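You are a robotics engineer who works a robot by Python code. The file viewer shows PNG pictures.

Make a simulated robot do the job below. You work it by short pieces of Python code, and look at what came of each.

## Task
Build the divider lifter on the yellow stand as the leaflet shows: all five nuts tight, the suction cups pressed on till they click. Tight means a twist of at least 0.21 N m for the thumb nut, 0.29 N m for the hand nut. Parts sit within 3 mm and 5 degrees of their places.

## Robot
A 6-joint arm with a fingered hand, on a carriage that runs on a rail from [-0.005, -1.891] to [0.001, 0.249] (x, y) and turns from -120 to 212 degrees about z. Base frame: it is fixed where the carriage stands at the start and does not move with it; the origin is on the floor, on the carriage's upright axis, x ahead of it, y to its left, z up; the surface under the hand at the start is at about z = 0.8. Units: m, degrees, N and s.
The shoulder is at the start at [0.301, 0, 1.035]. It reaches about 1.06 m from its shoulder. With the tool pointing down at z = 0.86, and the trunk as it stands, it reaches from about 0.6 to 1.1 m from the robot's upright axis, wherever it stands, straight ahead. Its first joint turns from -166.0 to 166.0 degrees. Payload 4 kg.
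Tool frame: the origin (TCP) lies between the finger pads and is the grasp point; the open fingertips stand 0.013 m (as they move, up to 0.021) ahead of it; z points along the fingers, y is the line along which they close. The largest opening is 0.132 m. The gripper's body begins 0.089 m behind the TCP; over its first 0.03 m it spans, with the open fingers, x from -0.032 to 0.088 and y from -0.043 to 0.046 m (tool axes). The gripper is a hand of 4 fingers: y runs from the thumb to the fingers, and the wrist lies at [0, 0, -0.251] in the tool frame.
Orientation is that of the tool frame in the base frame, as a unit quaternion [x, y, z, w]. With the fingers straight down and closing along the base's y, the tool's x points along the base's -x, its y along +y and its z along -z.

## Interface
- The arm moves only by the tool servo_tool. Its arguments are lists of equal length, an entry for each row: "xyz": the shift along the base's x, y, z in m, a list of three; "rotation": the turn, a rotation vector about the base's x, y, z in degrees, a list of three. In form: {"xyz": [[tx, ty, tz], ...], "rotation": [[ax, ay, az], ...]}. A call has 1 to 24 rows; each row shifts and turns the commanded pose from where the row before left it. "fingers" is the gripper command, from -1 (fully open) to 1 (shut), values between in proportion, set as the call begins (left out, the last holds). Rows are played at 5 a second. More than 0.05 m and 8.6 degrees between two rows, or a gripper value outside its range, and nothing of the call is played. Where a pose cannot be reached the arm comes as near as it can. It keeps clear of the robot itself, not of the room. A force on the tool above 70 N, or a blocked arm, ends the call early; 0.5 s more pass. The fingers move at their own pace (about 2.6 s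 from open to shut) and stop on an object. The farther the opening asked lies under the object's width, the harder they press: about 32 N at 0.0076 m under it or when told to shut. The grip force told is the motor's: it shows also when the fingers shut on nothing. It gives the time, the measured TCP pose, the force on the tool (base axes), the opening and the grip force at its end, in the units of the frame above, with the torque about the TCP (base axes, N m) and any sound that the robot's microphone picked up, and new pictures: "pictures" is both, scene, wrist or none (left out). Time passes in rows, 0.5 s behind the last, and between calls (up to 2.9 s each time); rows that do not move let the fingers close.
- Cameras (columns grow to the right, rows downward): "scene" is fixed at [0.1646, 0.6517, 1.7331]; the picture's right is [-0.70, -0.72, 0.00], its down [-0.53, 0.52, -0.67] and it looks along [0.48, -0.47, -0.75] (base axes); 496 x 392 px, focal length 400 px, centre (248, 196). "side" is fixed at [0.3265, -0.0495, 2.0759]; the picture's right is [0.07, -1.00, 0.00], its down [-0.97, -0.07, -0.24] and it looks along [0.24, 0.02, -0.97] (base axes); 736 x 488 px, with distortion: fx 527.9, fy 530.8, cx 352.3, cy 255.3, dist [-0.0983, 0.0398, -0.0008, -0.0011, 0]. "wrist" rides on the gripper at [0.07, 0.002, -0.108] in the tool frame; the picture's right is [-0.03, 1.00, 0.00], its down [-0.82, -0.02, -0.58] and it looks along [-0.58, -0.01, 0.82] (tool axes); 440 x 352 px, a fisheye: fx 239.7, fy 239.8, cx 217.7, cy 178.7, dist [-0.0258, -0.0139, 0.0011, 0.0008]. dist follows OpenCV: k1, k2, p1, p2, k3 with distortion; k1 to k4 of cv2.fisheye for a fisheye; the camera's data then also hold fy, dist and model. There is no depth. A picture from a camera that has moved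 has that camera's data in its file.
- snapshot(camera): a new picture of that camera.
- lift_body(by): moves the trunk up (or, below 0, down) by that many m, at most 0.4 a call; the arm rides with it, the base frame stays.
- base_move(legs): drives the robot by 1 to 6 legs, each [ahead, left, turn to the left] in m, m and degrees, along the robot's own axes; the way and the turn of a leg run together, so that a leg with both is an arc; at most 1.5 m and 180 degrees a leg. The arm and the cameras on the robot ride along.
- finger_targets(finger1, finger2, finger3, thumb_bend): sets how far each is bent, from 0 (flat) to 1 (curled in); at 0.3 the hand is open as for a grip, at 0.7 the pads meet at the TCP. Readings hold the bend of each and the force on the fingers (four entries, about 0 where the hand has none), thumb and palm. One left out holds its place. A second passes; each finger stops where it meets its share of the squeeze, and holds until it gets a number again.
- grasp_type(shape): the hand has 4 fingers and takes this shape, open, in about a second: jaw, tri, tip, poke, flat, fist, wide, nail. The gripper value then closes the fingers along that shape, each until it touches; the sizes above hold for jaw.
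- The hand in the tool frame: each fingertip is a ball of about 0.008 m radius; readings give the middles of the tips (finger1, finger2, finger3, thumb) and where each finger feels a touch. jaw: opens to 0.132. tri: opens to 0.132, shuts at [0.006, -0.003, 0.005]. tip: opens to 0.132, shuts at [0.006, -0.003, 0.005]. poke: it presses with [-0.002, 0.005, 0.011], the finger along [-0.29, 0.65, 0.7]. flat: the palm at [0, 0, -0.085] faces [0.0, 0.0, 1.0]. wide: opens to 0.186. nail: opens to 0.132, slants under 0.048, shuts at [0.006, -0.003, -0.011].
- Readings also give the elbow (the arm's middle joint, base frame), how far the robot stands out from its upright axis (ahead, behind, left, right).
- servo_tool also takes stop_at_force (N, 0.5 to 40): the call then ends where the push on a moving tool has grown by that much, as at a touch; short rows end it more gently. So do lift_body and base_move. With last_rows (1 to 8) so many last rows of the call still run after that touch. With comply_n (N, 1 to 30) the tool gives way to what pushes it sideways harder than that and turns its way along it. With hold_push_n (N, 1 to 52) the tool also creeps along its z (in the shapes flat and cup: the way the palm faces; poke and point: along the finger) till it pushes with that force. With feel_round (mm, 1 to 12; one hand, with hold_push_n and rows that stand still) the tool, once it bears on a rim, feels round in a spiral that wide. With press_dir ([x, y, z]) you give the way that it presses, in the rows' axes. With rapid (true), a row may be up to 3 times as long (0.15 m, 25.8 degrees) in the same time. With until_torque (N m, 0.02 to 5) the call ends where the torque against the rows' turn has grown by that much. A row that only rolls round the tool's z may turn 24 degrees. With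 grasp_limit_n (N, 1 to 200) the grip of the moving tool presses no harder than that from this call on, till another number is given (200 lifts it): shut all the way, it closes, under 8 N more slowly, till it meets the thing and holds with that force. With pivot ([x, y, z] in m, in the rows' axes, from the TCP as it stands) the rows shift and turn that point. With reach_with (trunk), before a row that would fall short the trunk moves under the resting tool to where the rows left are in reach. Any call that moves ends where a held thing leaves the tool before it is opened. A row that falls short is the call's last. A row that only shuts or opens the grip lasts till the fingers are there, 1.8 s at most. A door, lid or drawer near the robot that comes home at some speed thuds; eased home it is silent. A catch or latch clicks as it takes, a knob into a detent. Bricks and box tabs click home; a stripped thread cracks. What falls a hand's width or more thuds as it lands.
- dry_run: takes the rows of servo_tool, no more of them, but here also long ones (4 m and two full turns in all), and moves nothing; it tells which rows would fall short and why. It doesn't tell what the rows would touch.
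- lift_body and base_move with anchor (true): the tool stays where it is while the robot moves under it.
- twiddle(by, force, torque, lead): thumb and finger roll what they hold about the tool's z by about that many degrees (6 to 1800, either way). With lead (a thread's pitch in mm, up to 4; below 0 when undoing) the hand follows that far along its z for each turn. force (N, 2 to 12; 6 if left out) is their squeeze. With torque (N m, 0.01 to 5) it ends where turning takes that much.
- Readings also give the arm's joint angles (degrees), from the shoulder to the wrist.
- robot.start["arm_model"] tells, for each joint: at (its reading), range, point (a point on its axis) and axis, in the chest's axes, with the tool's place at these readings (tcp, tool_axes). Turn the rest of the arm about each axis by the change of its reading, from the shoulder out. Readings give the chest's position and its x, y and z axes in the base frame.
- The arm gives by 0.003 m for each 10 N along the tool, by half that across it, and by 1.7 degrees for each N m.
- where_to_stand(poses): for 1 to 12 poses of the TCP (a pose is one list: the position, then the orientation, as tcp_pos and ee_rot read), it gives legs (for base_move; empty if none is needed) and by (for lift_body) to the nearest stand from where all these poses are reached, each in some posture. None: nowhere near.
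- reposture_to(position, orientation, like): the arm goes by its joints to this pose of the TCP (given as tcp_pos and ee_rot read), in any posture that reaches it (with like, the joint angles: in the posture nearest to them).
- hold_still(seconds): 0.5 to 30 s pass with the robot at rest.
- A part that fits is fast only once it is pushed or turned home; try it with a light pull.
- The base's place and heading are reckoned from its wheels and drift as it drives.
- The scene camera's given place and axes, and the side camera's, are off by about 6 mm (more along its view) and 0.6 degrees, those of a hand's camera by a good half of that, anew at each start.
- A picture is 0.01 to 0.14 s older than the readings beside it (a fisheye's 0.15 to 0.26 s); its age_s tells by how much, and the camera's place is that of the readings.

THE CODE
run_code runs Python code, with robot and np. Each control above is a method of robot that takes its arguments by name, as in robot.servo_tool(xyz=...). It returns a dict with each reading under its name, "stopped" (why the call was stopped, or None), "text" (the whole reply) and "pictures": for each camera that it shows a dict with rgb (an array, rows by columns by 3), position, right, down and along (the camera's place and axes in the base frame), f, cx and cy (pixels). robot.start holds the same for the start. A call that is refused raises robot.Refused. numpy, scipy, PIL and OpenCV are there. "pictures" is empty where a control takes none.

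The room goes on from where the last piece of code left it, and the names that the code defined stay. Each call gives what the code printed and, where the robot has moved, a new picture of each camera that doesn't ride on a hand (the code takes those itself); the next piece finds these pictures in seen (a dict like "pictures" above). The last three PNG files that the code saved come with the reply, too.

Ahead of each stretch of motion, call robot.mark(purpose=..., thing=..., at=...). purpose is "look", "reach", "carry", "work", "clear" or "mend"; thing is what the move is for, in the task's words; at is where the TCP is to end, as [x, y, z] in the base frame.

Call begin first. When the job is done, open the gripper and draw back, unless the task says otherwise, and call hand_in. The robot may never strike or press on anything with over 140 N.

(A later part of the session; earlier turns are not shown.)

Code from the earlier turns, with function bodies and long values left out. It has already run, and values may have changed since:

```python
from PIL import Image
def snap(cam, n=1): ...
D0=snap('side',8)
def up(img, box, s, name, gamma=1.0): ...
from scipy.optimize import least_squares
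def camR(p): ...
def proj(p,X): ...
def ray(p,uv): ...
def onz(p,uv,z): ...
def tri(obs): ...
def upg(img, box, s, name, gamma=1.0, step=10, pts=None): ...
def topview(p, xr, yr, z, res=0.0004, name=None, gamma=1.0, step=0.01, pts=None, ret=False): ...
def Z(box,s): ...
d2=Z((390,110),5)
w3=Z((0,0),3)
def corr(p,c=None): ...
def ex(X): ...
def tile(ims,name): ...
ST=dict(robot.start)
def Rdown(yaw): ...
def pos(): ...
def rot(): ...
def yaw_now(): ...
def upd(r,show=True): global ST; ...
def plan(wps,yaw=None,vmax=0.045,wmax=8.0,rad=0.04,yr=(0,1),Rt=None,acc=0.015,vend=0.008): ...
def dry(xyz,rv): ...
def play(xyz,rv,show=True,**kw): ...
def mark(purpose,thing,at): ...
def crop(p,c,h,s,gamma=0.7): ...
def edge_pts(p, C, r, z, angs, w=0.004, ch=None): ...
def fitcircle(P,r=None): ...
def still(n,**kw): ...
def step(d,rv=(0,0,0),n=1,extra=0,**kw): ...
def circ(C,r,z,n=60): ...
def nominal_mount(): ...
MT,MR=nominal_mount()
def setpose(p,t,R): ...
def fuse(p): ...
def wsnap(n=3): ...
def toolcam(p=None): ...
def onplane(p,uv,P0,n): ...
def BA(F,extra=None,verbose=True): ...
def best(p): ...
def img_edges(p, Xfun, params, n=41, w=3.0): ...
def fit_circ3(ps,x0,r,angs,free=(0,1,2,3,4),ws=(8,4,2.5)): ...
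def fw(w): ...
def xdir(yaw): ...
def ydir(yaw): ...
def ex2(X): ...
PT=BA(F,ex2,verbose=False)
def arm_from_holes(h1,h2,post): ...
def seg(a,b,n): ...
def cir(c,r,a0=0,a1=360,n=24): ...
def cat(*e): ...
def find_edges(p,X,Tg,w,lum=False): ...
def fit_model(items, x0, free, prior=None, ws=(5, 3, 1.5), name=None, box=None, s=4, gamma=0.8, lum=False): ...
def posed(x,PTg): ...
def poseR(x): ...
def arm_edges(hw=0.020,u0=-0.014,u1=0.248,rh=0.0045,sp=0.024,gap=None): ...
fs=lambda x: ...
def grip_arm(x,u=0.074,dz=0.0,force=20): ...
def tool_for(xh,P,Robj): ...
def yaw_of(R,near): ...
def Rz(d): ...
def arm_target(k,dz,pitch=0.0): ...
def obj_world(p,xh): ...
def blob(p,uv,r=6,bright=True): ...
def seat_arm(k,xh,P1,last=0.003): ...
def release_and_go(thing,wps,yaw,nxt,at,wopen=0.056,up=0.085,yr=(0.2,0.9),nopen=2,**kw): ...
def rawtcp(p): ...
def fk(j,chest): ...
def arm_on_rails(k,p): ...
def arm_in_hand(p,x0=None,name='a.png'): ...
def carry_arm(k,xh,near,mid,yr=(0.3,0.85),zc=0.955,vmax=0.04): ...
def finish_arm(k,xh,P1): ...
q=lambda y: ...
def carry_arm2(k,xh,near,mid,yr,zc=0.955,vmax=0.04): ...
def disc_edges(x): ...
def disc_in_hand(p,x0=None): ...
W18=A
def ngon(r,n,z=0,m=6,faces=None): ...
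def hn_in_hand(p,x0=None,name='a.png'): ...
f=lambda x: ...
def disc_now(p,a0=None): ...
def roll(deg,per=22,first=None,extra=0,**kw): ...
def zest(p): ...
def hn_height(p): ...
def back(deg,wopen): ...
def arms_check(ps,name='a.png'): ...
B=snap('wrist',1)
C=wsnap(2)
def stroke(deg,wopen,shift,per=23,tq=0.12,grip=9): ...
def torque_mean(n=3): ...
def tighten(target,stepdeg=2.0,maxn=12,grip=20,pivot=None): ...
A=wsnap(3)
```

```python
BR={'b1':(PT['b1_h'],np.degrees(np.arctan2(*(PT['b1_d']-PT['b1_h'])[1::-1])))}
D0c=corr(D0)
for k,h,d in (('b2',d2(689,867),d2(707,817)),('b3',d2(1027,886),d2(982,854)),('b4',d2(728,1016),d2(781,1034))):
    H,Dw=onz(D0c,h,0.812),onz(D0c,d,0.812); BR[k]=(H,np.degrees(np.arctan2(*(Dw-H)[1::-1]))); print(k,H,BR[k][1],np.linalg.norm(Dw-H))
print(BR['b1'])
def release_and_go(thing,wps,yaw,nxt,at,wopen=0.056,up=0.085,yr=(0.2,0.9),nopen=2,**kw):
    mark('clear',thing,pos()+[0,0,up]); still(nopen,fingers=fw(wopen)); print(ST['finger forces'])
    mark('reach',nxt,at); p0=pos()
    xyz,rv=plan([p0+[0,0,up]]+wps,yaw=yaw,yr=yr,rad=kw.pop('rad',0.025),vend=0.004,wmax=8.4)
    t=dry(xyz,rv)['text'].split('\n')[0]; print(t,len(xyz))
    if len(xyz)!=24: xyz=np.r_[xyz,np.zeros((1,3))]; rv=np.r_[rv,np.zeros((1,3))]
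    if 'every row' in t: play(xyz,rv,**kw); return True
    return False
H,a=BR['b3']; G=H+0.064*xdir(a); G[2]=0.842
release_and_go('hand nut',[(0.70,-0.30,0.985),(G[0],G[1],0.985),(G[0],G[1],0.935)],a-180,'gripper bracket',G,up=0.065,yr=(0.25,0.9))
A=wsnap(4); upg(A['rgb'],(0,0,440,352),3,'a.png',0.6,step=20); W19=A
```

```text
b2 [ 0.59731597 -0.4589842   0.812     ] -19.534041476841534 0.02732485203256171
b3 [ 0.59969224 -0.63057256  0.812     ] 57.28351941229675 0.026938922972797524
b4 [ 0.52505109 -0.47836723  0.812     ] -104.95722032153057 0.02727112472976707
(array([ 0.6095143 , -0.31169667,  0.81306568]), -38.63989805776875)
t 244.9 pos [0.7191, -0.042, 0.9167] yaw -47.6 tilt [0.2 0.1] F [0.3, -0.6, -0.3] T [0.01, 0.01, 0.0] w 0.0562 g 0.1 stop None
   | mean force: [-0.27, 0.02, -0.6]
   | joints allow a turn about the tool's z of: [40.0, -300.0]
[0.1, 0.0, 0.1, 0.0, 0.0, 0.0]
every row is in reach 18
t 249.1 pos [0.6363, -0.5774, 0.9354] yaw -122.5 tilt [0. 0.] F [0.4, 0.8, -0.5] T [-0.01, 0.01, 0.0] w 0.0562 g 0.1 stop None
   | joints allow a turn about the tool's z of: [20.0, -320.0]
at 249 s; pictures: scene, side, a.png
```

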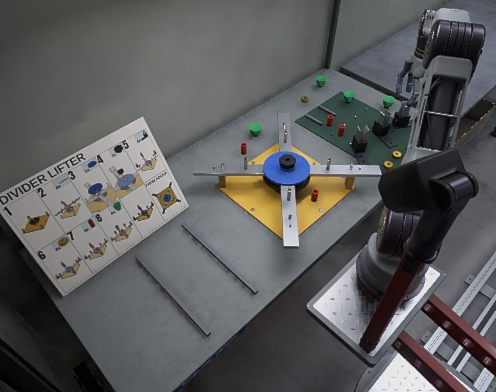

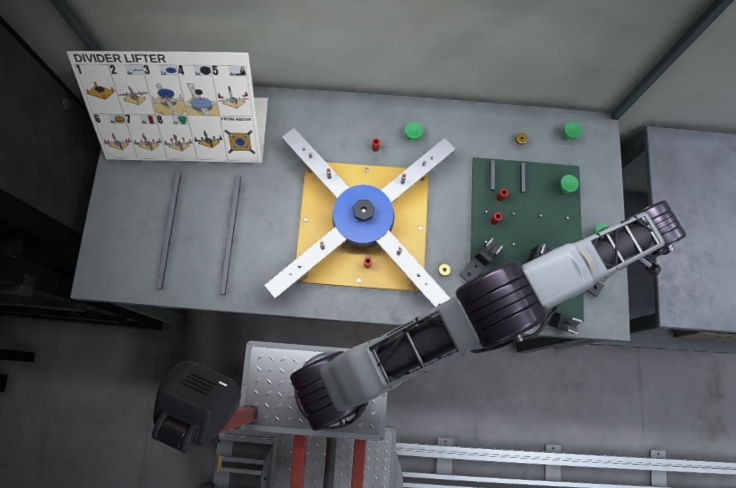

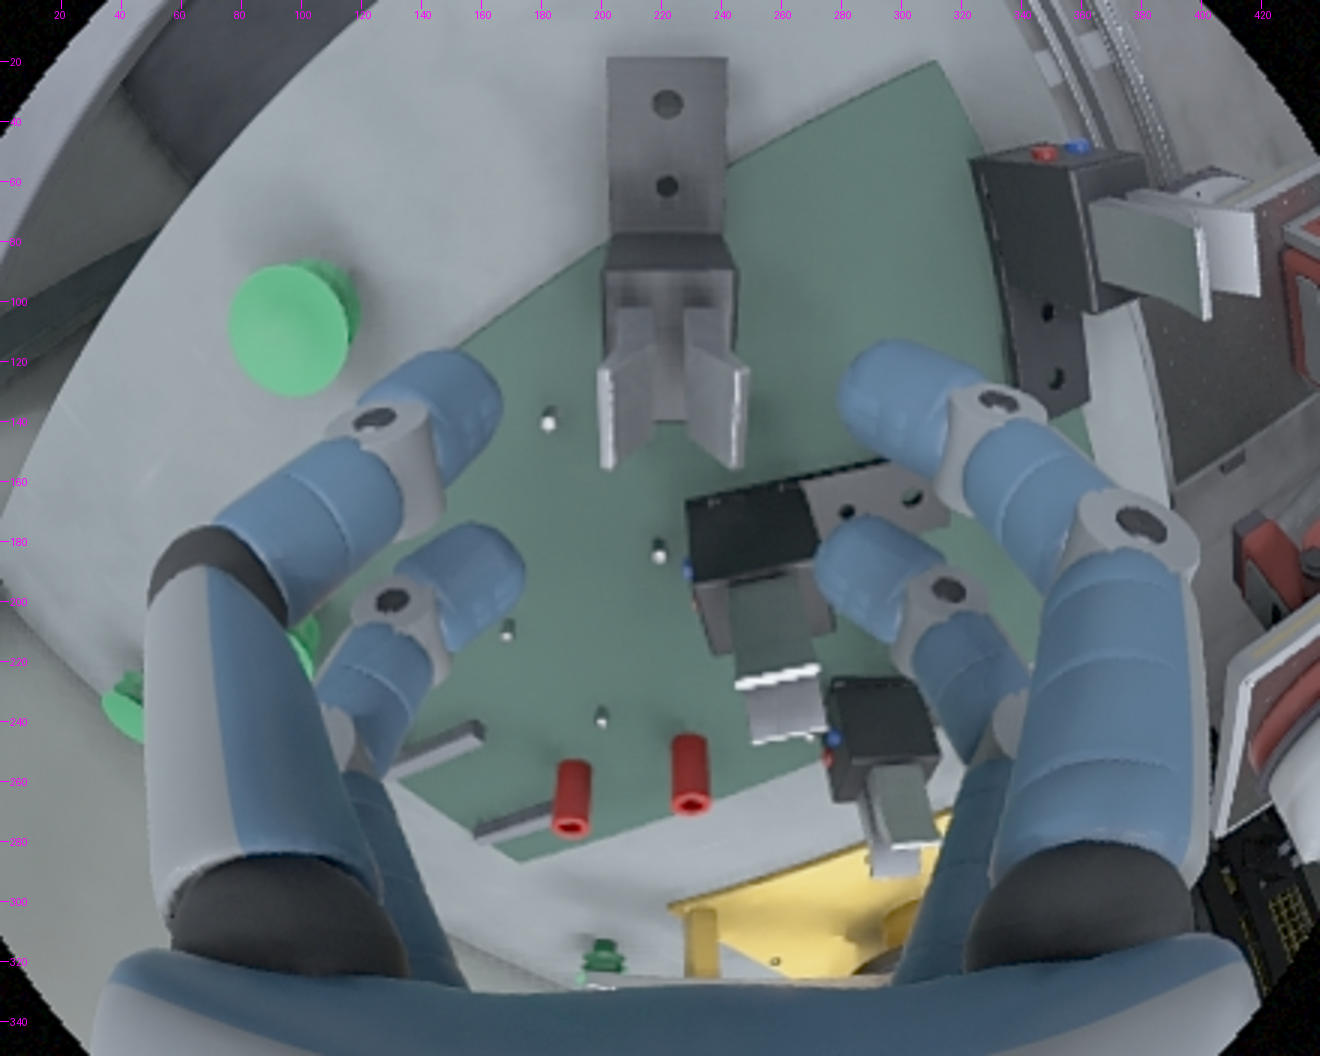

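```python
pc=corr(W19)
H=onz(pc,blob(W19,w3(667,104),8,False),0.812); Dw=onz(pc,blob(W19,w3(667,186),6,False),0.812); a=np.degrees(np.arctan2(*(Dw-H)[1::-1])); print(H,a,np.linalg.norm(Dw-H))
loc=lambda uv,z: np.round(Rz(a).T@(onz(pc,uv,z)-H)*1000,1)
for nm,q,z in [('tab',(608,58),.812),('tab',(728,58),.812),('base',(610,236),.812),('base',(724,235),.812),('top',(604,269),.858),('top',(737,268),.858),('rear',(668,421),.858),('jaw',(599,368),.905),('jaw',(749,368),.905),('jaw',(608,468),.905)]:
    print(nm,loc(w3(*q),z))
def br_tab(hw=0.017,u0=-0.013,rb=0.0047,rd=0.0035,sp=0.0265):
    return cat(cir((0,0,0),rb,n=24),cir((sp,0,0),rd,n=20),seg((u0,-hw*.8,0),(u0,hw*.8,0),10),seg((-0.01,hw,0),(0.036,hw,0),16),seg((-0.01,-hw,0),(0.036,-hw,0),16))
f=lambda x: posed(x,br_tab(*x[6:11]))
x,sd,e,n=fit_model([(pc,f)],[*H,np.radians(a),0,0,0.017,-0.013,0.0047,0.0035,0.0265],[0,1,3,6,7,8,9,10],ws=(2.5,1.5),name='a.png',box=(180,5,265,165),s=7,lum=True); print(np.round(x[:3],4),np.degrees(x[3]),np.round(x[6:]*1000,2),e,n); XB3=x
print(tri([(pc,w3(604,269)),(corr(W18),w3(340,640))]))
upg(W18['rgb'],(60,100,160,180),10,'b.png',0.45)
```

```text
[ 0.59889599 -0.62998557  0.812     ] 56.31848205488991 0.02748134186491209
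tab [-15.5 -17.9   0. ]
tab [-15.7  18.    0. ]
base [ 43.4 -18.2   0. ]
base [43.  17.8  0. ]
top [ 42.9 -17.   46. ]
top [42.5 17.1 46. ]
rear [87.3 -0.4 46. ]
jaw [ 51.7 -15.2  93. ]
jaw [51.6 15.  93. ]
jaw [ 75.2 -14.2  93. ]
[ 0.599  -0.6299  0.812 ] 56.23517691317582 [   18.22 92614.42     4.72     3.47    27.01] 0.1033176155369108 73
(array([ 0.62847181, -0.58905506,  0.831749  ]), [array([19.37,  0.8 ]), array([10.84,  6.41])])
at 249 s; pictures: a.png, b.png
```

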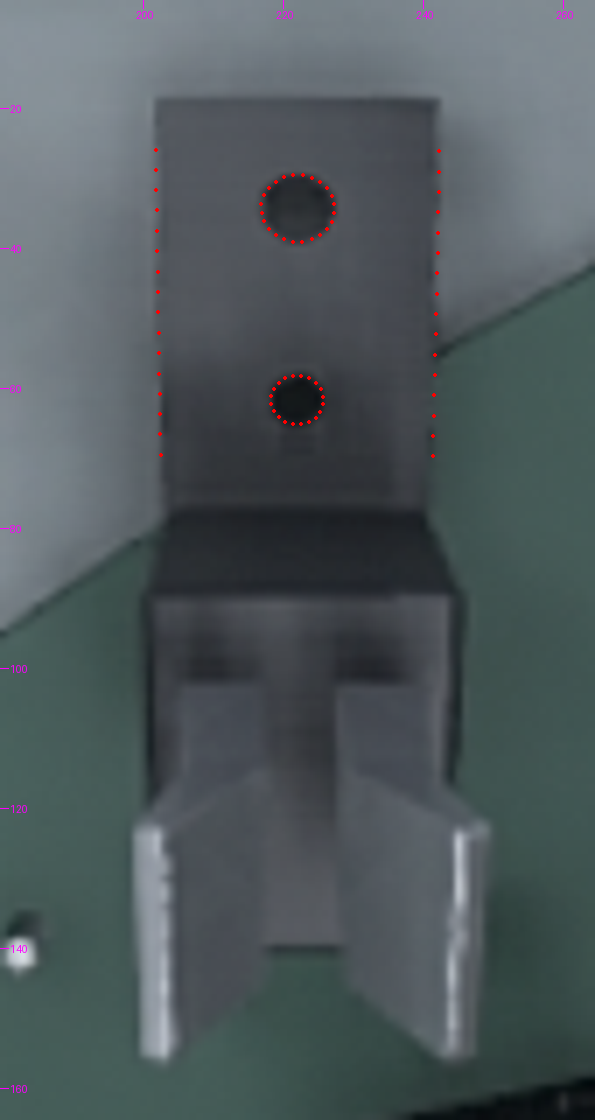

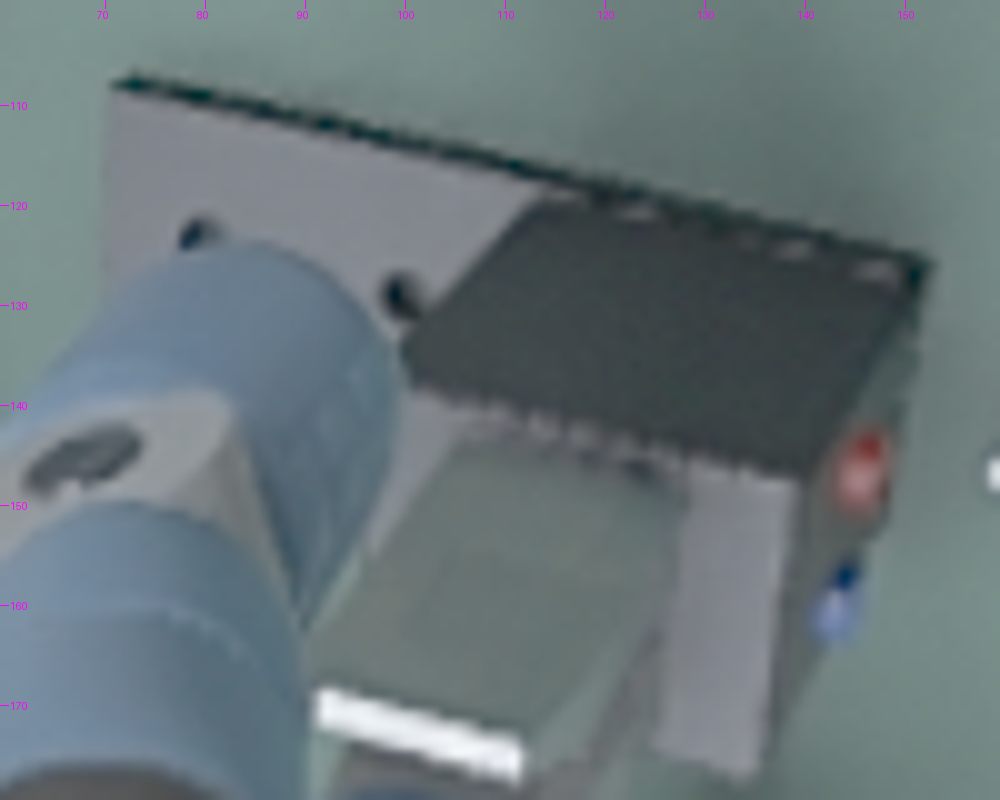

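```python
BD=[0.0181,-0.0156,0.0047,0.0035,0.027]
def grip_br(x,force=16):
    G=x[:3]+poseR(x)@[0.065,0,0]; G[2]=0.8435; yw=np.degrees(x[3])+180; yw+=360*np.round((yaw_now()-yw)/360)
    mark('reach','gripper bracket',G)
    xyz,rv=plan([G+[0,0,0.075],G],yaw=yw,yr=(0,0.3),vmax=0.022,vend=0.003,rad=0.01); play(xyz,rv); print(ST['finger forces'])
    if ST['stopped']: return
    still(4,fingers=1,grasp_limit_n=force); print(ST['fingertips'],ST['finger forces'])
def br_in_hand(p,x0=None,name='a.png'):
    tc=toolcam(p)
    if x0 is None:
        x0=[0.065,0,p['tcp'][2]-0.812,np.pi,0,np.pi]; uv=proj(tc,[x0[:3],np.array(x0[:3])-[0.027,0,0]])
        H=onz(tc,[blob(p,uv[0],12,False),blob(p,uv[1],9,False)],x0[2]); x0[0],x0[1]=H[:,0].mean()+0.0135,H[:,1].mean()
    z0=x0[2]
    f=lambda x: posed(x,br_tab(*BD))
    x,sd,e,n=fit_model([(tc,f)],x0,[0,1,2,3,4],ws=(3,2,1.5),name=name,box=(150,0,300,260),s=4,gamma=0.6,lum=True,prior=lambda z:[(z[2]-z0)/0.0005,z[4]/0.005])
    print('hole in tool',np.round(x[:3],4),'yaw %.2f pitch %.2f'%(np.degrees(x[3])-180,np.degrees(x[4])),np.round(sd[:5]*1000,2),round(e,2),n)
    return x
grip_br(XB3[:6]); A=wsnap(3); xb=br_in_hand(A)
```

```text
t 250.8 pos [0.6345, -0.5779, 0.8445] yaw -123.9 tilt [0.1 0.1] F [-0.5, 0.3, -1.2] T [-0.01, -0.03, 0.02] w 0.0562 g 0.1 stop None
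   | joints allow a turn about the tool's z of: [20.0, -320.0]
[0.0, 0.0, 0.0, 0.0, 0.0, 0.0]
t 252.5 pos [0.6339, -0.5777, 0.8431] yaw -123.9 tilt [0.1 0.1] F [0.1, 0.7, -0.5] T [-0.03, -0.02, 0.03] w 0.0308 g 15.9 stop None
   | mean force: [0.03, -0.05, 0.22]
   | touch: [[0.0175, 0.0179, 0.0049], [-0.0179, 0.0176, 0.0049], [-0.0178, -0.018, 0.0053], [0.0179, -0.0182, 0.0052]]
   | joints allow a turn about the tool's z of: [20.0, -320.0]
[[0.0177, 0.0229, 0.0045], [-0.0176, 0.0234, 0.0053], [-0.0175, -0.0226, 0.0051], [0.0176, -0.0232, 0.0044]] [13.4, 14.2, 13.3, 0.0, 14.5, 0.0]
hole in tool [0.0645 0.0004 0.0307] yaw 0.30 pitch 0.00 [0.05 0.04 0.21 2.09 4.74] 0.26 82
at 253 s; pictures: scene, side, a.png
```

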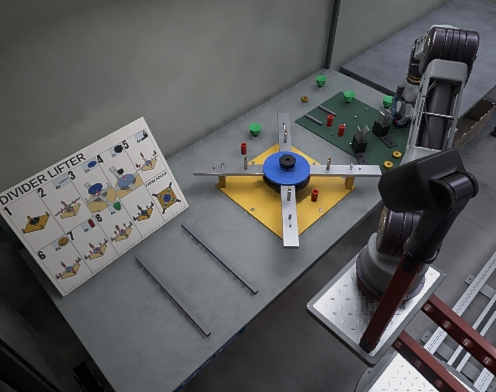

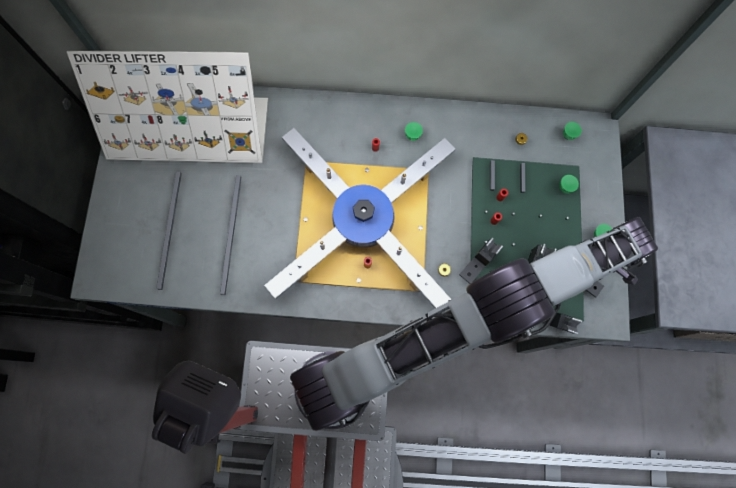

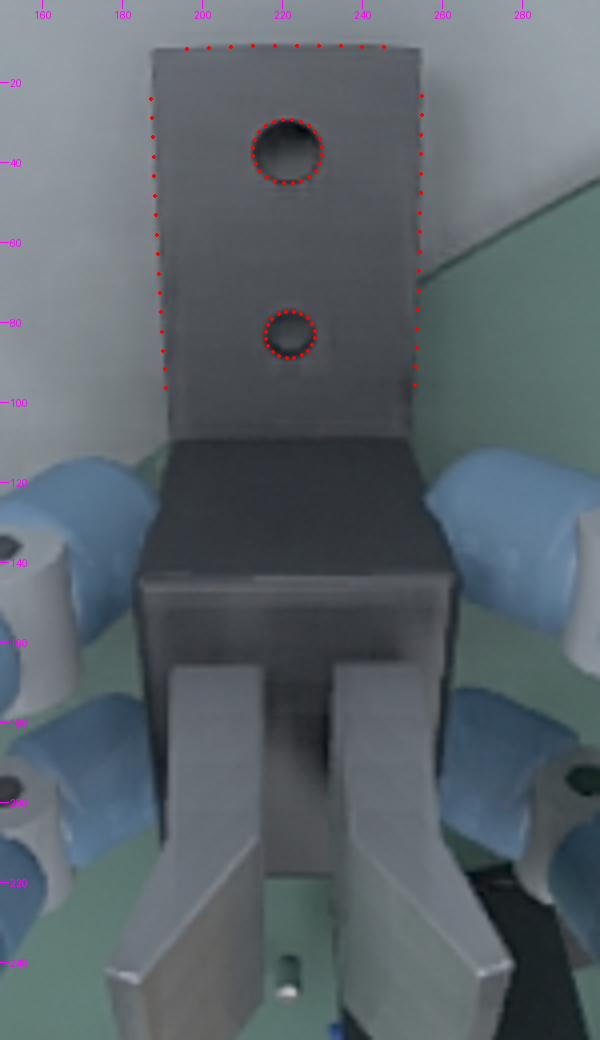

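```python
HC=np.array([0.7197,-0.0422]); AYAW={'pp':45.2,'mp':134.85,'mm':225.0,'pm':314.8}
def br_target(k,dz,P=None):
    a=AYAW[k]
    if P is None: P=HC+0.1963*xdir(a)[:2]
    return np.r_[P[:2],0.882+0.0058+dz],Rz(a)
def carry_br(k,xb,near,mid,yr=(0.2,0.85),zc=0.995):
    t,R=tool_for(xb,*br_target(k,0.019+0.005)); mark('carry','gripper bracket',t-[0,0,0.024]); p0=pos()
    xyz,rv=plan([[p0[0],p0[1],zc]]+mid+[[t[0],t[1],zc],t],yaw=yaw_of(R,near),Rt=R,yr=yr,vmax=0.048,vend=0.003,acc=0.015,rad=0.035)
    tx=dry(xyz,rv)['text'].split('\n')[0]; print(tx,len(xyz))
    t2,_=tool_for(xb,*br_target(k,-0.002)); tx2=robot.dry_run(xyz=[(t2-p0).tolist()],rotation=[[0,0,yaw_of(R,near)-yaw_now()]])['text'].split('\n')[0]; print(tx2)
    if 'every row' not in tx or 'every row' not in tx2: return None,xb
    if len(xyz)!=24: xyz=np.r_[xyz,np.zeros((1,3))]; rv=np.r_[rv,np.zeros((1,3))]
    play(xyz,rv); print(ST['finger forces'])
    if len(xyz)==24: upd(robot.hold_still(seconds=0.5),False)
    A=wsnap(4); xb=br_in_hand(A,xb)
    S=br_target(k,0)[0]; S[2]=0.901; uv0=proj(corr(A),[S,S+0.027*xdir(AYAW[k])-[0,0,0.012]])
    upg(A['rgb'],(180,15,265,105),10,'b.png',0.7,pts=uv0); print(uv0,obj_world(A,xb)[0])
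    return A,xb
A,xb=carry_br('mp',xb,-45,[(0.63,-0.05,0.995)])
```

```text
every row is in reach 23
would fall short: row 1 (row 1: joint 3 at its end (1 is at the shoulder); short by 0.22 m and 24.0 degrees; another posture of the arm reaches the last pose; with reach_with the robot looks for a place from which the rows are in reach)
at 253 s; pictures: scene, side
```

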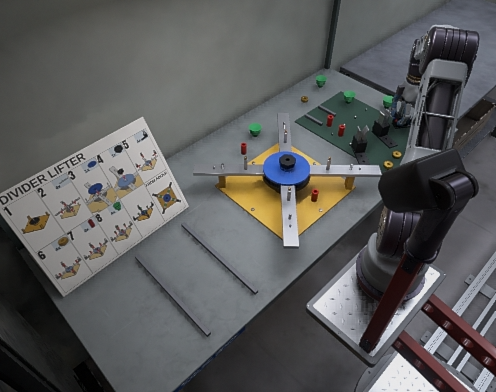

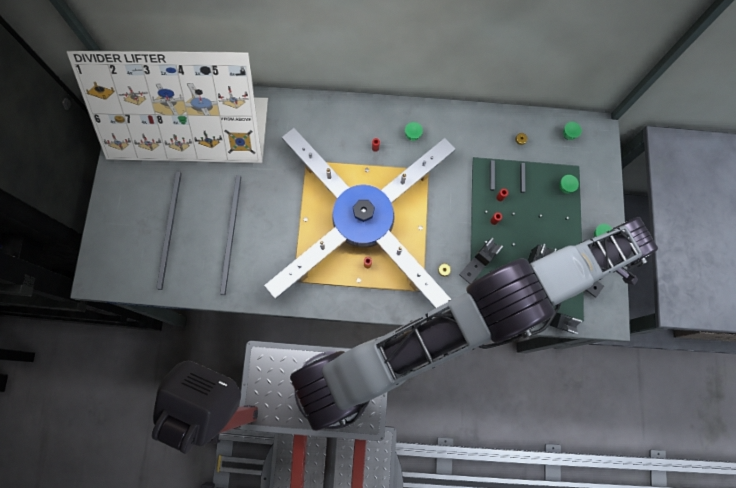

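```python
def carry_br(k,xb,near,mid,yr=(0.2,0.85),zc=0.995):
    t,R=tool_for(xb,*br_target(k,0.019+0.005)); mark('carry','gripper bracket',t-[0,0,0.024]); p0=pos()
    xyz,rv=plan([[p0[0],p0[1],zc]]+mid+[[t[0],t[1],zc],t],yaw=yaw_of(R,near),Rt=R,yr=yr,vmax=0.048,vend=0.003,acc=0.015,rad=0.035)
    tx=dry(np.r_[xyz,[[0,0,-0.028]]],np.r_[rv,[[0,0,0]]])['text'].split('\n')[0]; print(tx,len(xyz))
    if 'every row' not in tx: return None,xb
    if len(xyz)!=24: xyz=np.r_[xyz,np.zeros((1,3))]; rv=np.r_[rv,np.zeros((1,3))]; play(xyz,rv)
    else: play(xyz,rv); upd(robot.hold_still(seconds=0.5),False)
    print(ST['finger forces'],ST['joint angles'])
    A=wsnap(4); xb=br_in_hand(A,xb)
    S=br_target(k,0)[0]; S[2]=0.901; uv0=proj(corr(A),[S,S+0.027*xdir(AYAW[k])-[0,0,0.012]])
    upg(A['rgb'],(180,15,265,105),10,'b.png',0.7,pts=uv0); print(uv0,obj_world(A,xb)[0])
    return A,xb
A,xb=carry_br('mp',xb,-45,[(0.63,-0.05,0.995)])
```

```text
every row is in reach 23
t 257.5 pos [0.5361, 0.1426, 0.9448] yaw -44.8 tilt [-0.1 -0.1] F [0.0, 0.8, -2.7] T [0.0, -0.03, 0.01] w 0.0308 g 15.5 stop None
   | touch: [[0.0188, 0.0176, 0.0052], [-0.0179, 0.0173, 0.0045], [-0.0176, -0.0171, 0.0057], [0.0187, -0.0186, 0.0047]]
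   | joints allow a turn about the tool's z of: [0.0, -340.0]
[13.2, 13.8, 13.3, 0.0, 13.8, 0.0] [-32.4, -11.0, 0.0, 142.3, 0.0, 48.9, 167.3]
hole in tool [0.0644 0.     0.0309] yaw 0.43 pitch -0.11 [0.05 0.04 0.21 2.24 4.79] 0.23 76
[[222.30742532  36.52265955]
 [222.45138416  75.0554786 ]] [0.58185174 0.09795788 0.91332851]
at 257 s; pictures: scene, side, a.png, b.png
```

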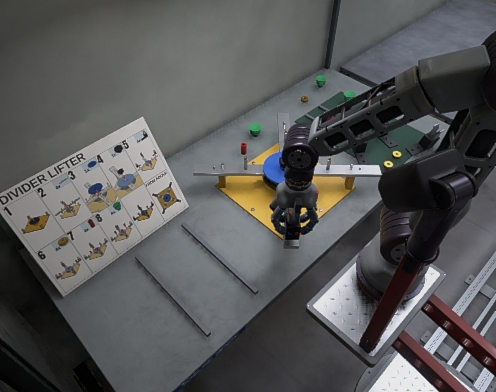

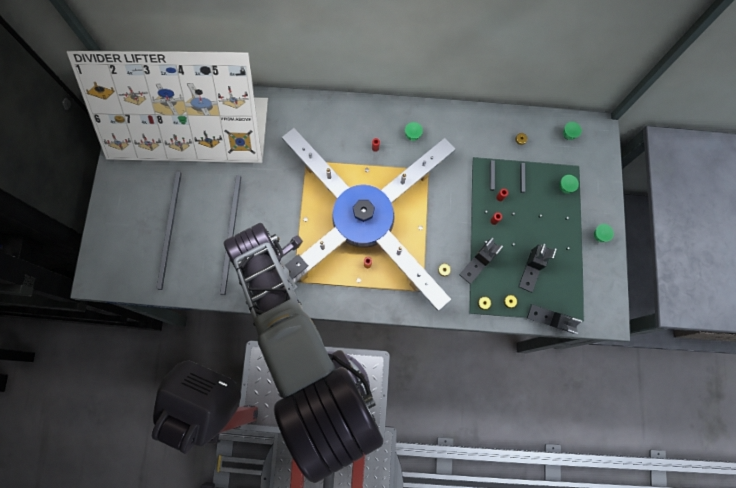

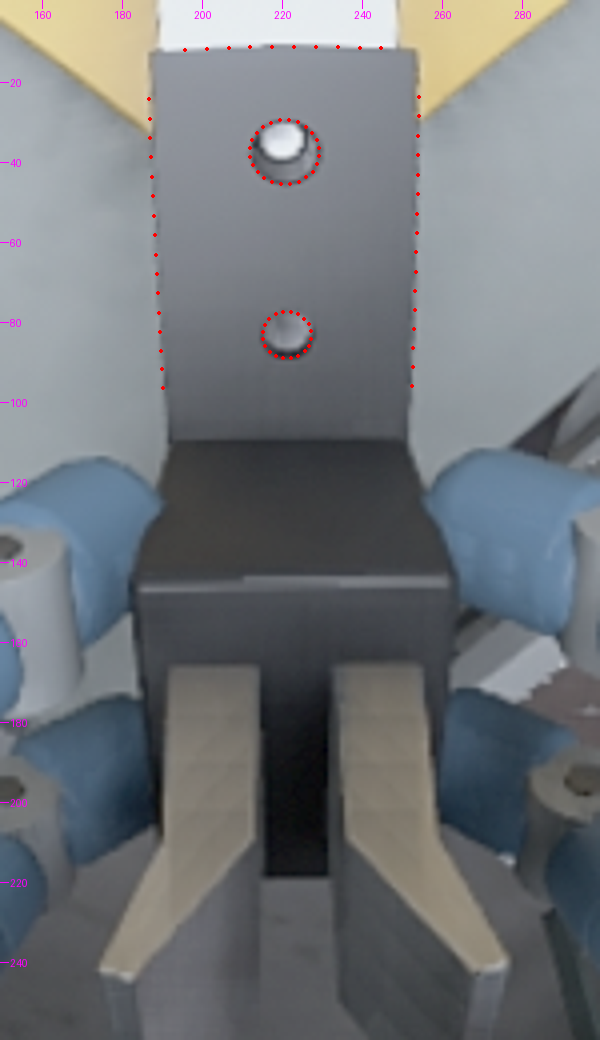

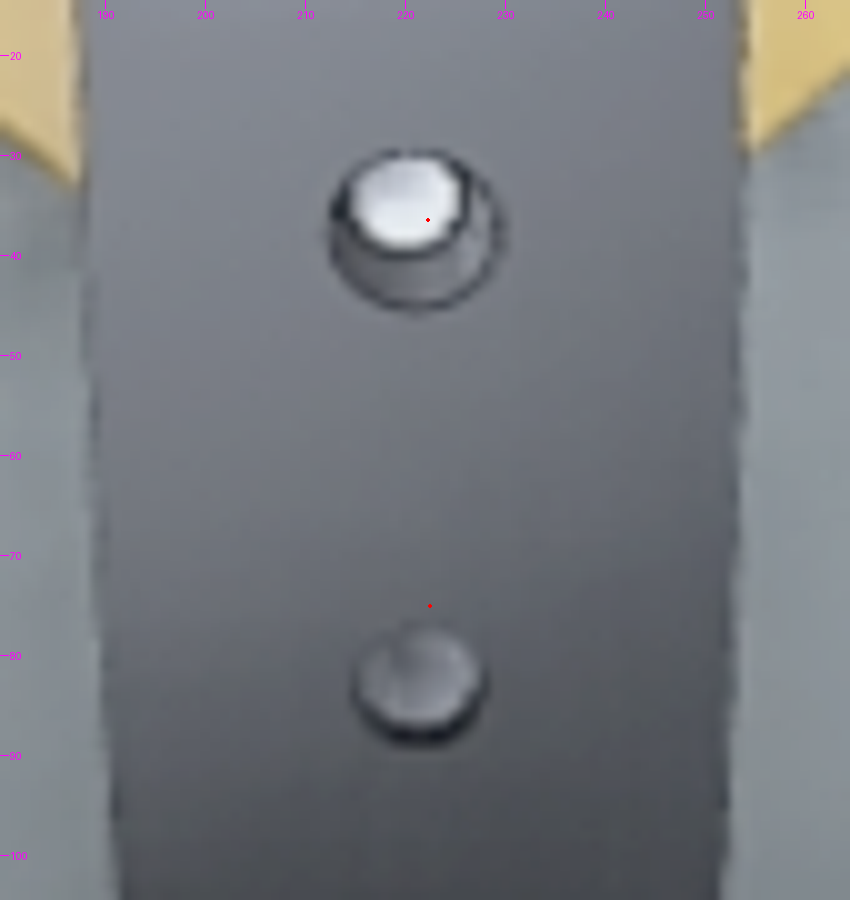

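```python
def seat_br(k,A,xb,uv):
    uv=blob(A,uv,6.5); P1=onz(corr(A),uv,0.901); print('stud',uv,P1,'hole',obj_world(A,xb)[0]); STUD[k]=P1
    t,R=tool_for(xb,*br_target(k,0.019+0.002,P1)); mark('carry','gripper bracket',t-[0,0,0.021])
    xyz,rv=plan([t],yaw=yaw_of(R,yaw_now()),Rt=R,vmax=0.003,wmax=0.6)
    dn=[0.002,0.002,0.003,0.003,0.003,0.002,0.002,0.0015]
    r=play(np.r_[xyz,[[0,0,-d] for d in dn]],np.r_[rv,np.zeros((len(dn),3))],stop_at_force=6)
    if not r['stopped']:
        mark('work','gripper bracket',pos()-[0,0,0.003]); step((0,0,-0.002),n=2,extra=3,hold_push_n=7)
    else: upd(robot.hold_still(seconds=0.5))
    B=wsnap(3); xb=br_in_hand(B,xb); upg(B['rgb'],(180,15,265,105),7,'b.png',0.7)
    Ph,Ro=obj_world(B,xb); print('hole',Ph,'yaw',np.degrees(np.arctan2(Ro[1,0],Ro[0,0])),'pitch',np.degrees(np.arcsin(-Ro[2,0])))
    return xb
STUD={}
xb=seat_br('mp',A,xb,(220.2,34.5))
```

```text
stud [220.41017454  34.73537126] [0.58285069 0.09692179 0.901     ] hole [0.58185174 0.09795788 0.91332851]
t 259.8 pos [0.538, 0.1423, 0.9202] yaw -44.9 tilt [0.2 0.3] F [1.0, 0.0, -3.0] T [-0.02, -0.01, -0.02] w 0.0308 g 16.5 stop None
   | touch: [[0.0181, 0.018, 0.0052], [-0.0188, 0.018, 0.0043], [-0.0182, -0.0185, 0.0047], [0.0179, -0.0171, 0.0056]]
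   | joints allow a turn about the tool's z of: [0.0, -340.0]
t 261.0 pos [0.5377, 0.1422, 0.9197] yaw -44.9 tilt [0.2 0.3] F [-0.2, -1.6, 5.1] T [-0.06, 0.04, -0.02] w 0.0311 g 15.8 stop None
   | mean force: [-0.85, -0.33, 7.09]
   | touch: [[0.0175, 0.0181, 0.0042], [-0.0175, 0.0182, 0.0051], [-0.0179, -0.0186, 0.0045], [0.0181, -0.0179, 0.0052]]
   | joints allow a turn about the tool's z of: [0.0, -340.0]
hole in tool [0.0648 0.0005 0.032 ] yaw 0.65 pitch -0.07 [0.05 0.04 0.23 2.44 4.81] 0.24 68
hole [0.58289461 0.0968751  0.88751119] yaw 134.4166123109289 pitch 0.07151021478237488
at 261 s; pictures: scene, side, a.png, b.png
```

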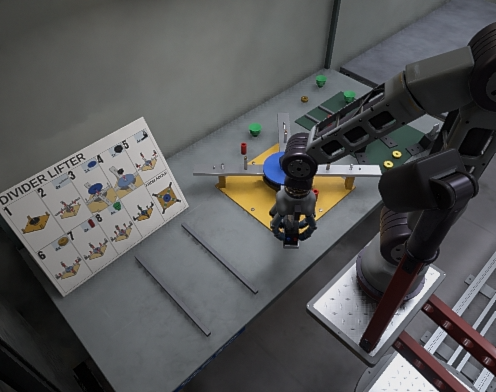

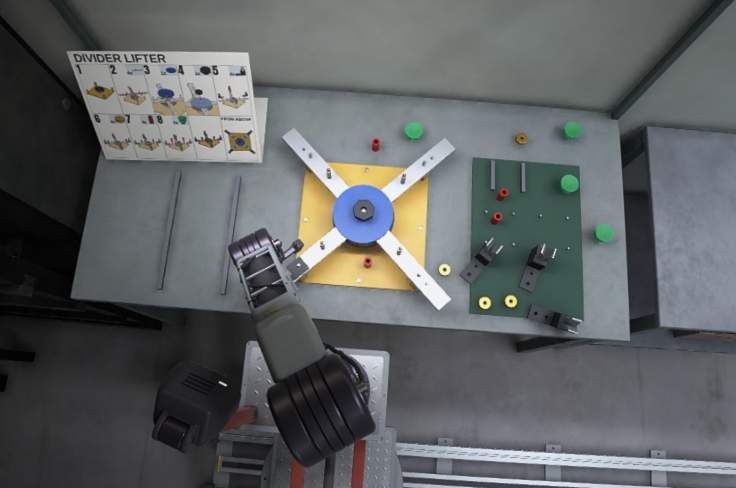

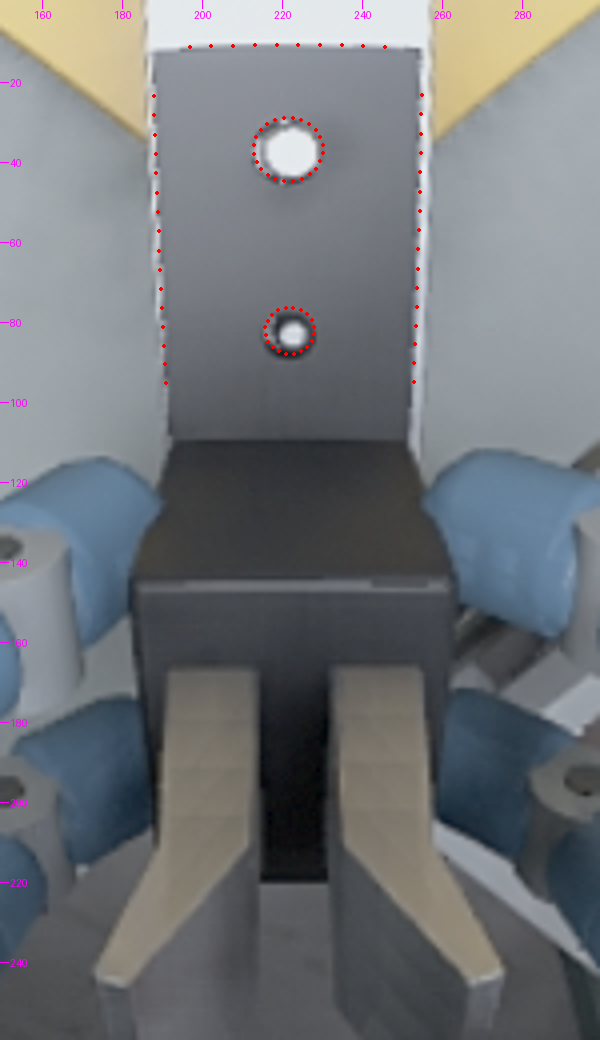

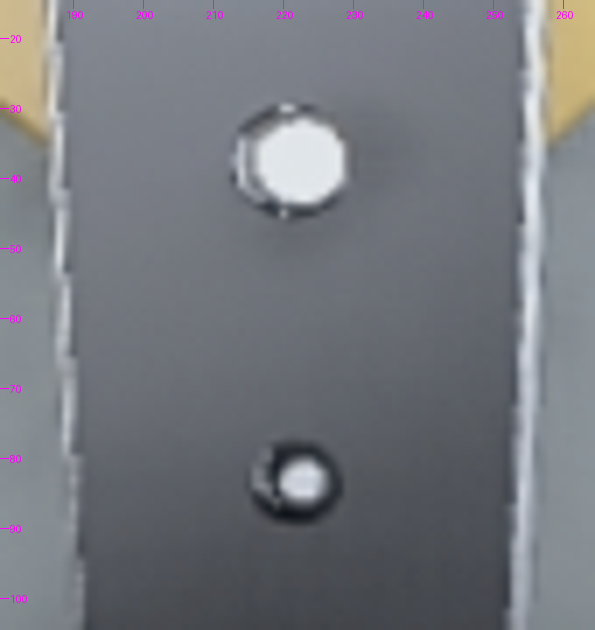

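```python
def br_on_mat(k,p):
    pc=corr(p); H,a=BR[k]; uv=proj(pc,[H,H+0.027*xdir(a)])
    Hh=onz(pc,[blob(p,uv[0],8,False),blob(p,uv[1],6,False)],0.812); H=Hh.mean(0)-0.0135*xdir(a)
    f=lambda x: posed(x,br_tab(*BD))
    x,sd,e,n=fit_model([(pc,f)],[*H,np.radians(a),0,0],[0,1,3],ws=(3,2,1.5),name='a.png',s=3,gamma=0.6,lum=True); print(np.round(x[:3],4),np.degrees(x[3]),np.round(sd*1000,2),e,n); return x
H,a=BR['b4']; G=H+0.065*xdir(a); G[2]=0.8435
ok=release_and_go('gripper bracket',[(0.62,-0.05,1.02),(G[0]+0.01,G[1]+0.02,0.99),(G[0],G[1],0.935)],a+180,'gripper bracket',G,up=0.105,yr=(0.15,0.9),vmax=0.048) if False else release_and_go('gripper bracket',[(0.60,-0.05,1.02),(G[0],G[1]+0.01,0.985),(G[0],G[1],0.935)],a+180,'gripper bracket',G,up=0.105,yr=(0.15,0.9))
if ok: A=wsnap(4); XB4=br_on_mat('b4',A)
```

```text
t 263.2 pos [0.5377, 0.1422, 0.9196] yaw -44.9 tilt [0.2 0.3] F [-0.3, -0.7, 0.0] T [-0.01, 0.01, 0.01] w 0.0558 g 0.1 stop None
   | mean force: [-0.02, 0.2, 0.4]
   | joints allow a turn about the tool's z of: [0.0, -340.0]
[0.0, 0.0, 0.0, 0.1, 0.0, 0.0]
every row is in reach 22
t 268.0 pos [0.5076, -0.5401, 0.9324] yaw 75.5 tilt [ 0.2 -0.1] F [0.7, -0.3, 0.4] T [0.0, -0.02, 0.01] w 0.0559 g 0.2 stop None
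   | joints allow a turn about the tool's z of: [220.0, -110.0]
[ 0.525 -0.478  0.812] -102.86281014404747 [0.08 0.07 0.   4.19 0.   0.  ] 0.33043867609042965 81
at 268 s; pictures: scene, side, a.png
```

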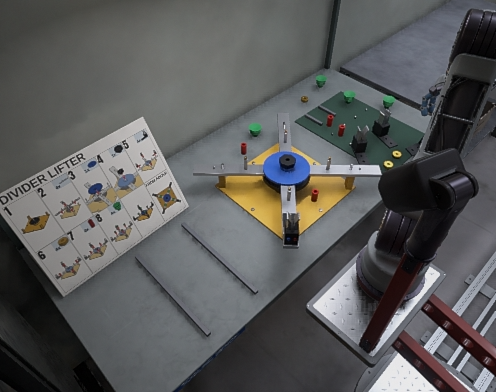

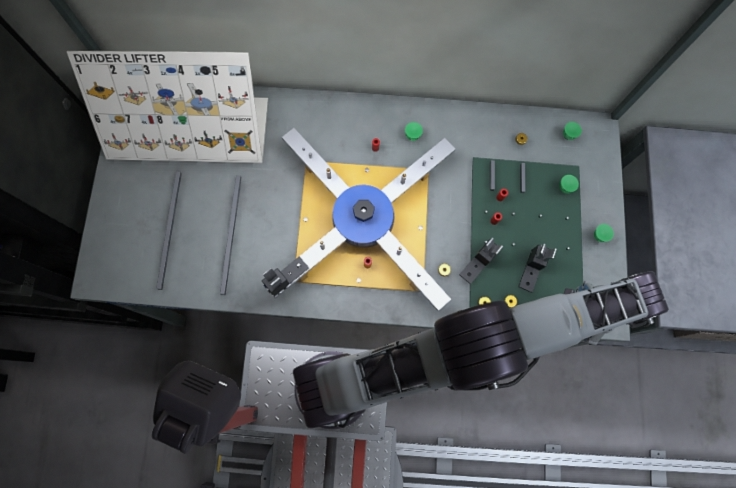

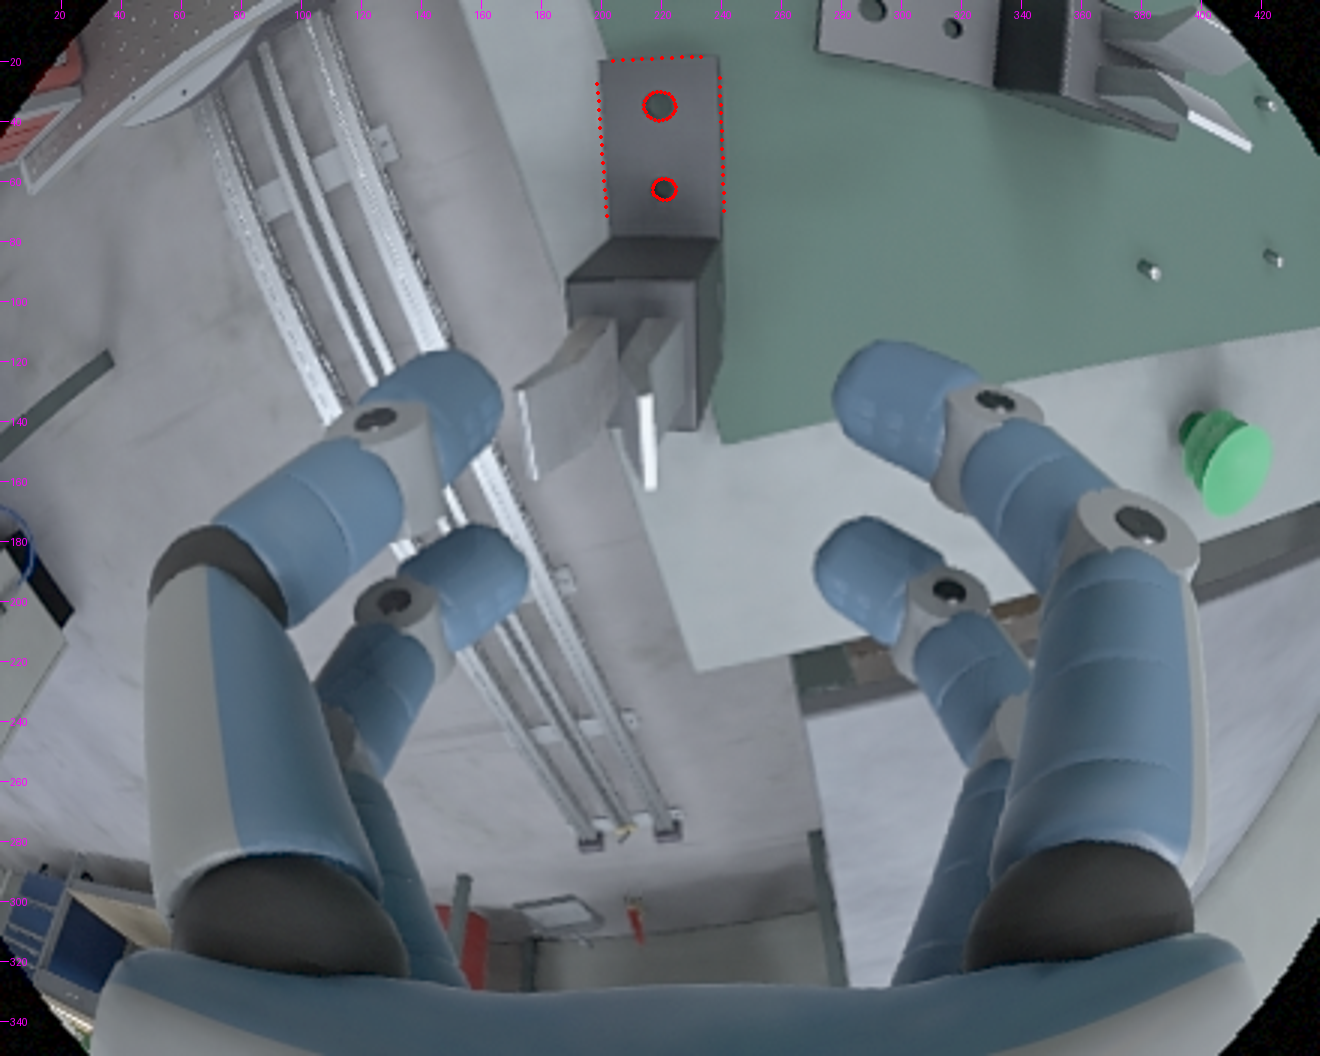

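```python
print(pos(), yaw_now(), XB4, BD if 'BD' in globals() else None)
```

```text
[ 0.50833 -0.54031  0.93208] 75.40163282538788 [ 0.52499489 -0.47800199  0.812      -1.79529471  0.          0.        ] [0.0181, -0.0156, 0.0047, 0.0035, 0.027]
at 268 s; pictures: none, as the robot has not moved
```

```python
print(BR)
A=wsnap(4)
upg(A['rgb'],(140,0,300,160),6,'a.png',0.7)
upg(A['rgb'],(0,0,440,352),2,'b.png',0.7,step=20)
```

```text
{'b1': (array([ 0.6095143 , -0.31169667,  0.81306568]), -38.63989805776875), 'b2': (array([ 0.59731597, -0.4589842 ,  0.812     ]), -19.534041476841534), 'b3': (array([ 0.59969224, -0.63057256,  0.812     ]), 57.28351941229675), 'b4': (array([ 0.52505109, -0.47836723,  0.812     ]), -104.95722032153057)}
at 268 s; pictures: a.png, b.png
```

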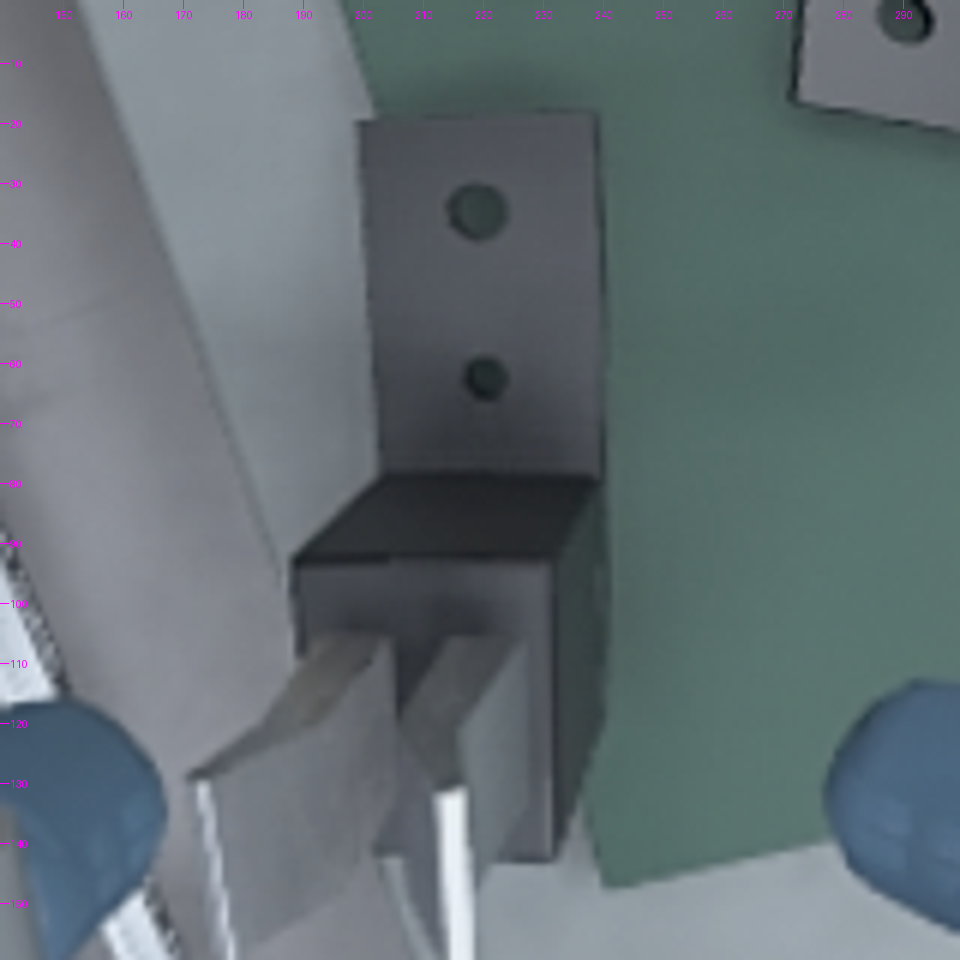

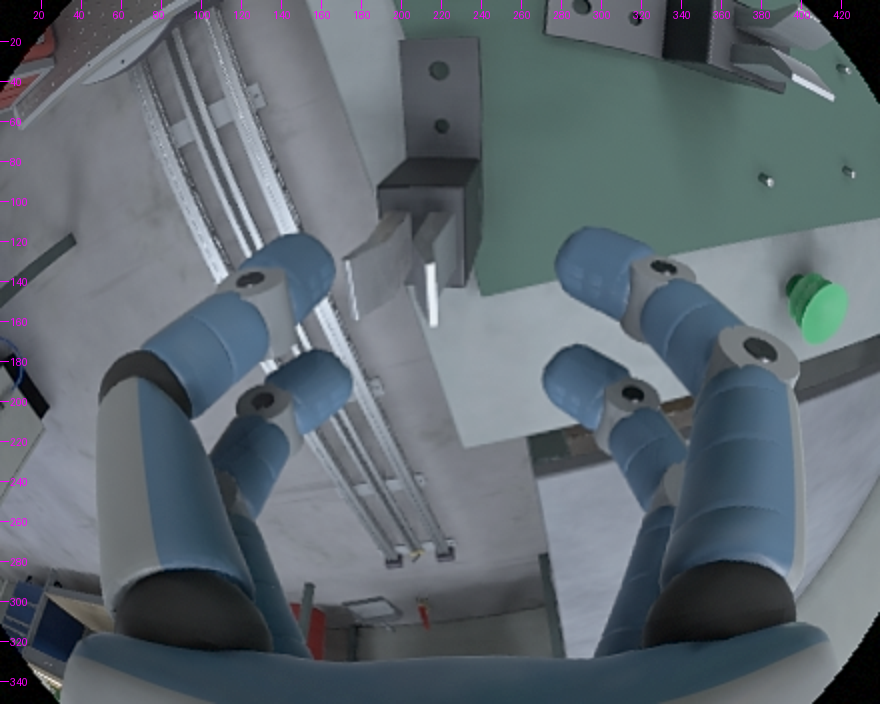

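```python
def px6(X,Y,x0=140,y0=0,s=6): return np.array([X/s+x0-0.5,Y/s+y0-0.5])
hw=0.0181
def brpts(d):
    a,b,h=d
    return np.array([[-0.0156,hw,0],[-0.0156,-hw,0],[0,0,0],[0.027,0,0],[a,hw,0],[a,-hw,0],[a,hw,h],[a,-hw,h],[b,hw,h],[b,-hw,h]])
obs=np.array([px6(*q) for q in [(358,121),(596,114),(477,211),(486,378),(381,473),(598,473),(291,561),(553,561),(372,856),(553,859)]])
pc=corr(A)
for sgn in (1,-1):
    def res(y):
        P=brpts(y[6:9]); P[:,1]*=sgn
        return np.r_[((proj(pc,y[:3]+P@poseR(y).T)-obs)/0.4).ravel(),(y[2]-0.811)/0.002]
    so=least_squares(res,[*XB4,0.043,0.087,0.046],x_scale=0.001)
    print(sgn,np.round(so.x[:3],4),np.round(np.degrees(so.x[3:6]),1),np.round(so.x[6:],4),np.round(so.fun*0.4,1))
    sd=np.sqrt(np.diag(np.linalg.pinv(so.jac.T@so.jac))); print(np.round(sd[:3]*1000,2),np.round(np.degrees(sd[3:6]),2))
    if sgn==1: s1=so
    else: s2=so
```

```text
1 [ 0.5242 -0.4778  0.8098] [-101.8    8.7  196.3] [ 0.0443  0.097  -0.0367] [-1.1  0.6 -1.3  0.3 -0.4  0.2  0.  -1.   1.  -0.9  0.8  0.4  2.7 -0.9 -0.1  0.8 -3.8 -1.4  2.   1.9 -0.2]
[0.16 0.2  1.37] [0.24 0.71 0.64]
-1 [ 0.5242 -0.4778  0.8098] [-101.8    8.7   16.3] [0.0443 0.097  0.0367] [-1.1  0.6 -1.3  0.3 -0.4  0.2  0.  -1.   1.  -0.9  0.8  0.4  2.7 -0.9 -0.1  0.8 -3.8 -1.4  2.   1.9 -0.2]
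[0.16 0.2  1.37] [0.24 0.71 0.64]
at 268 s; pictures: none, as the robot has not moved
```

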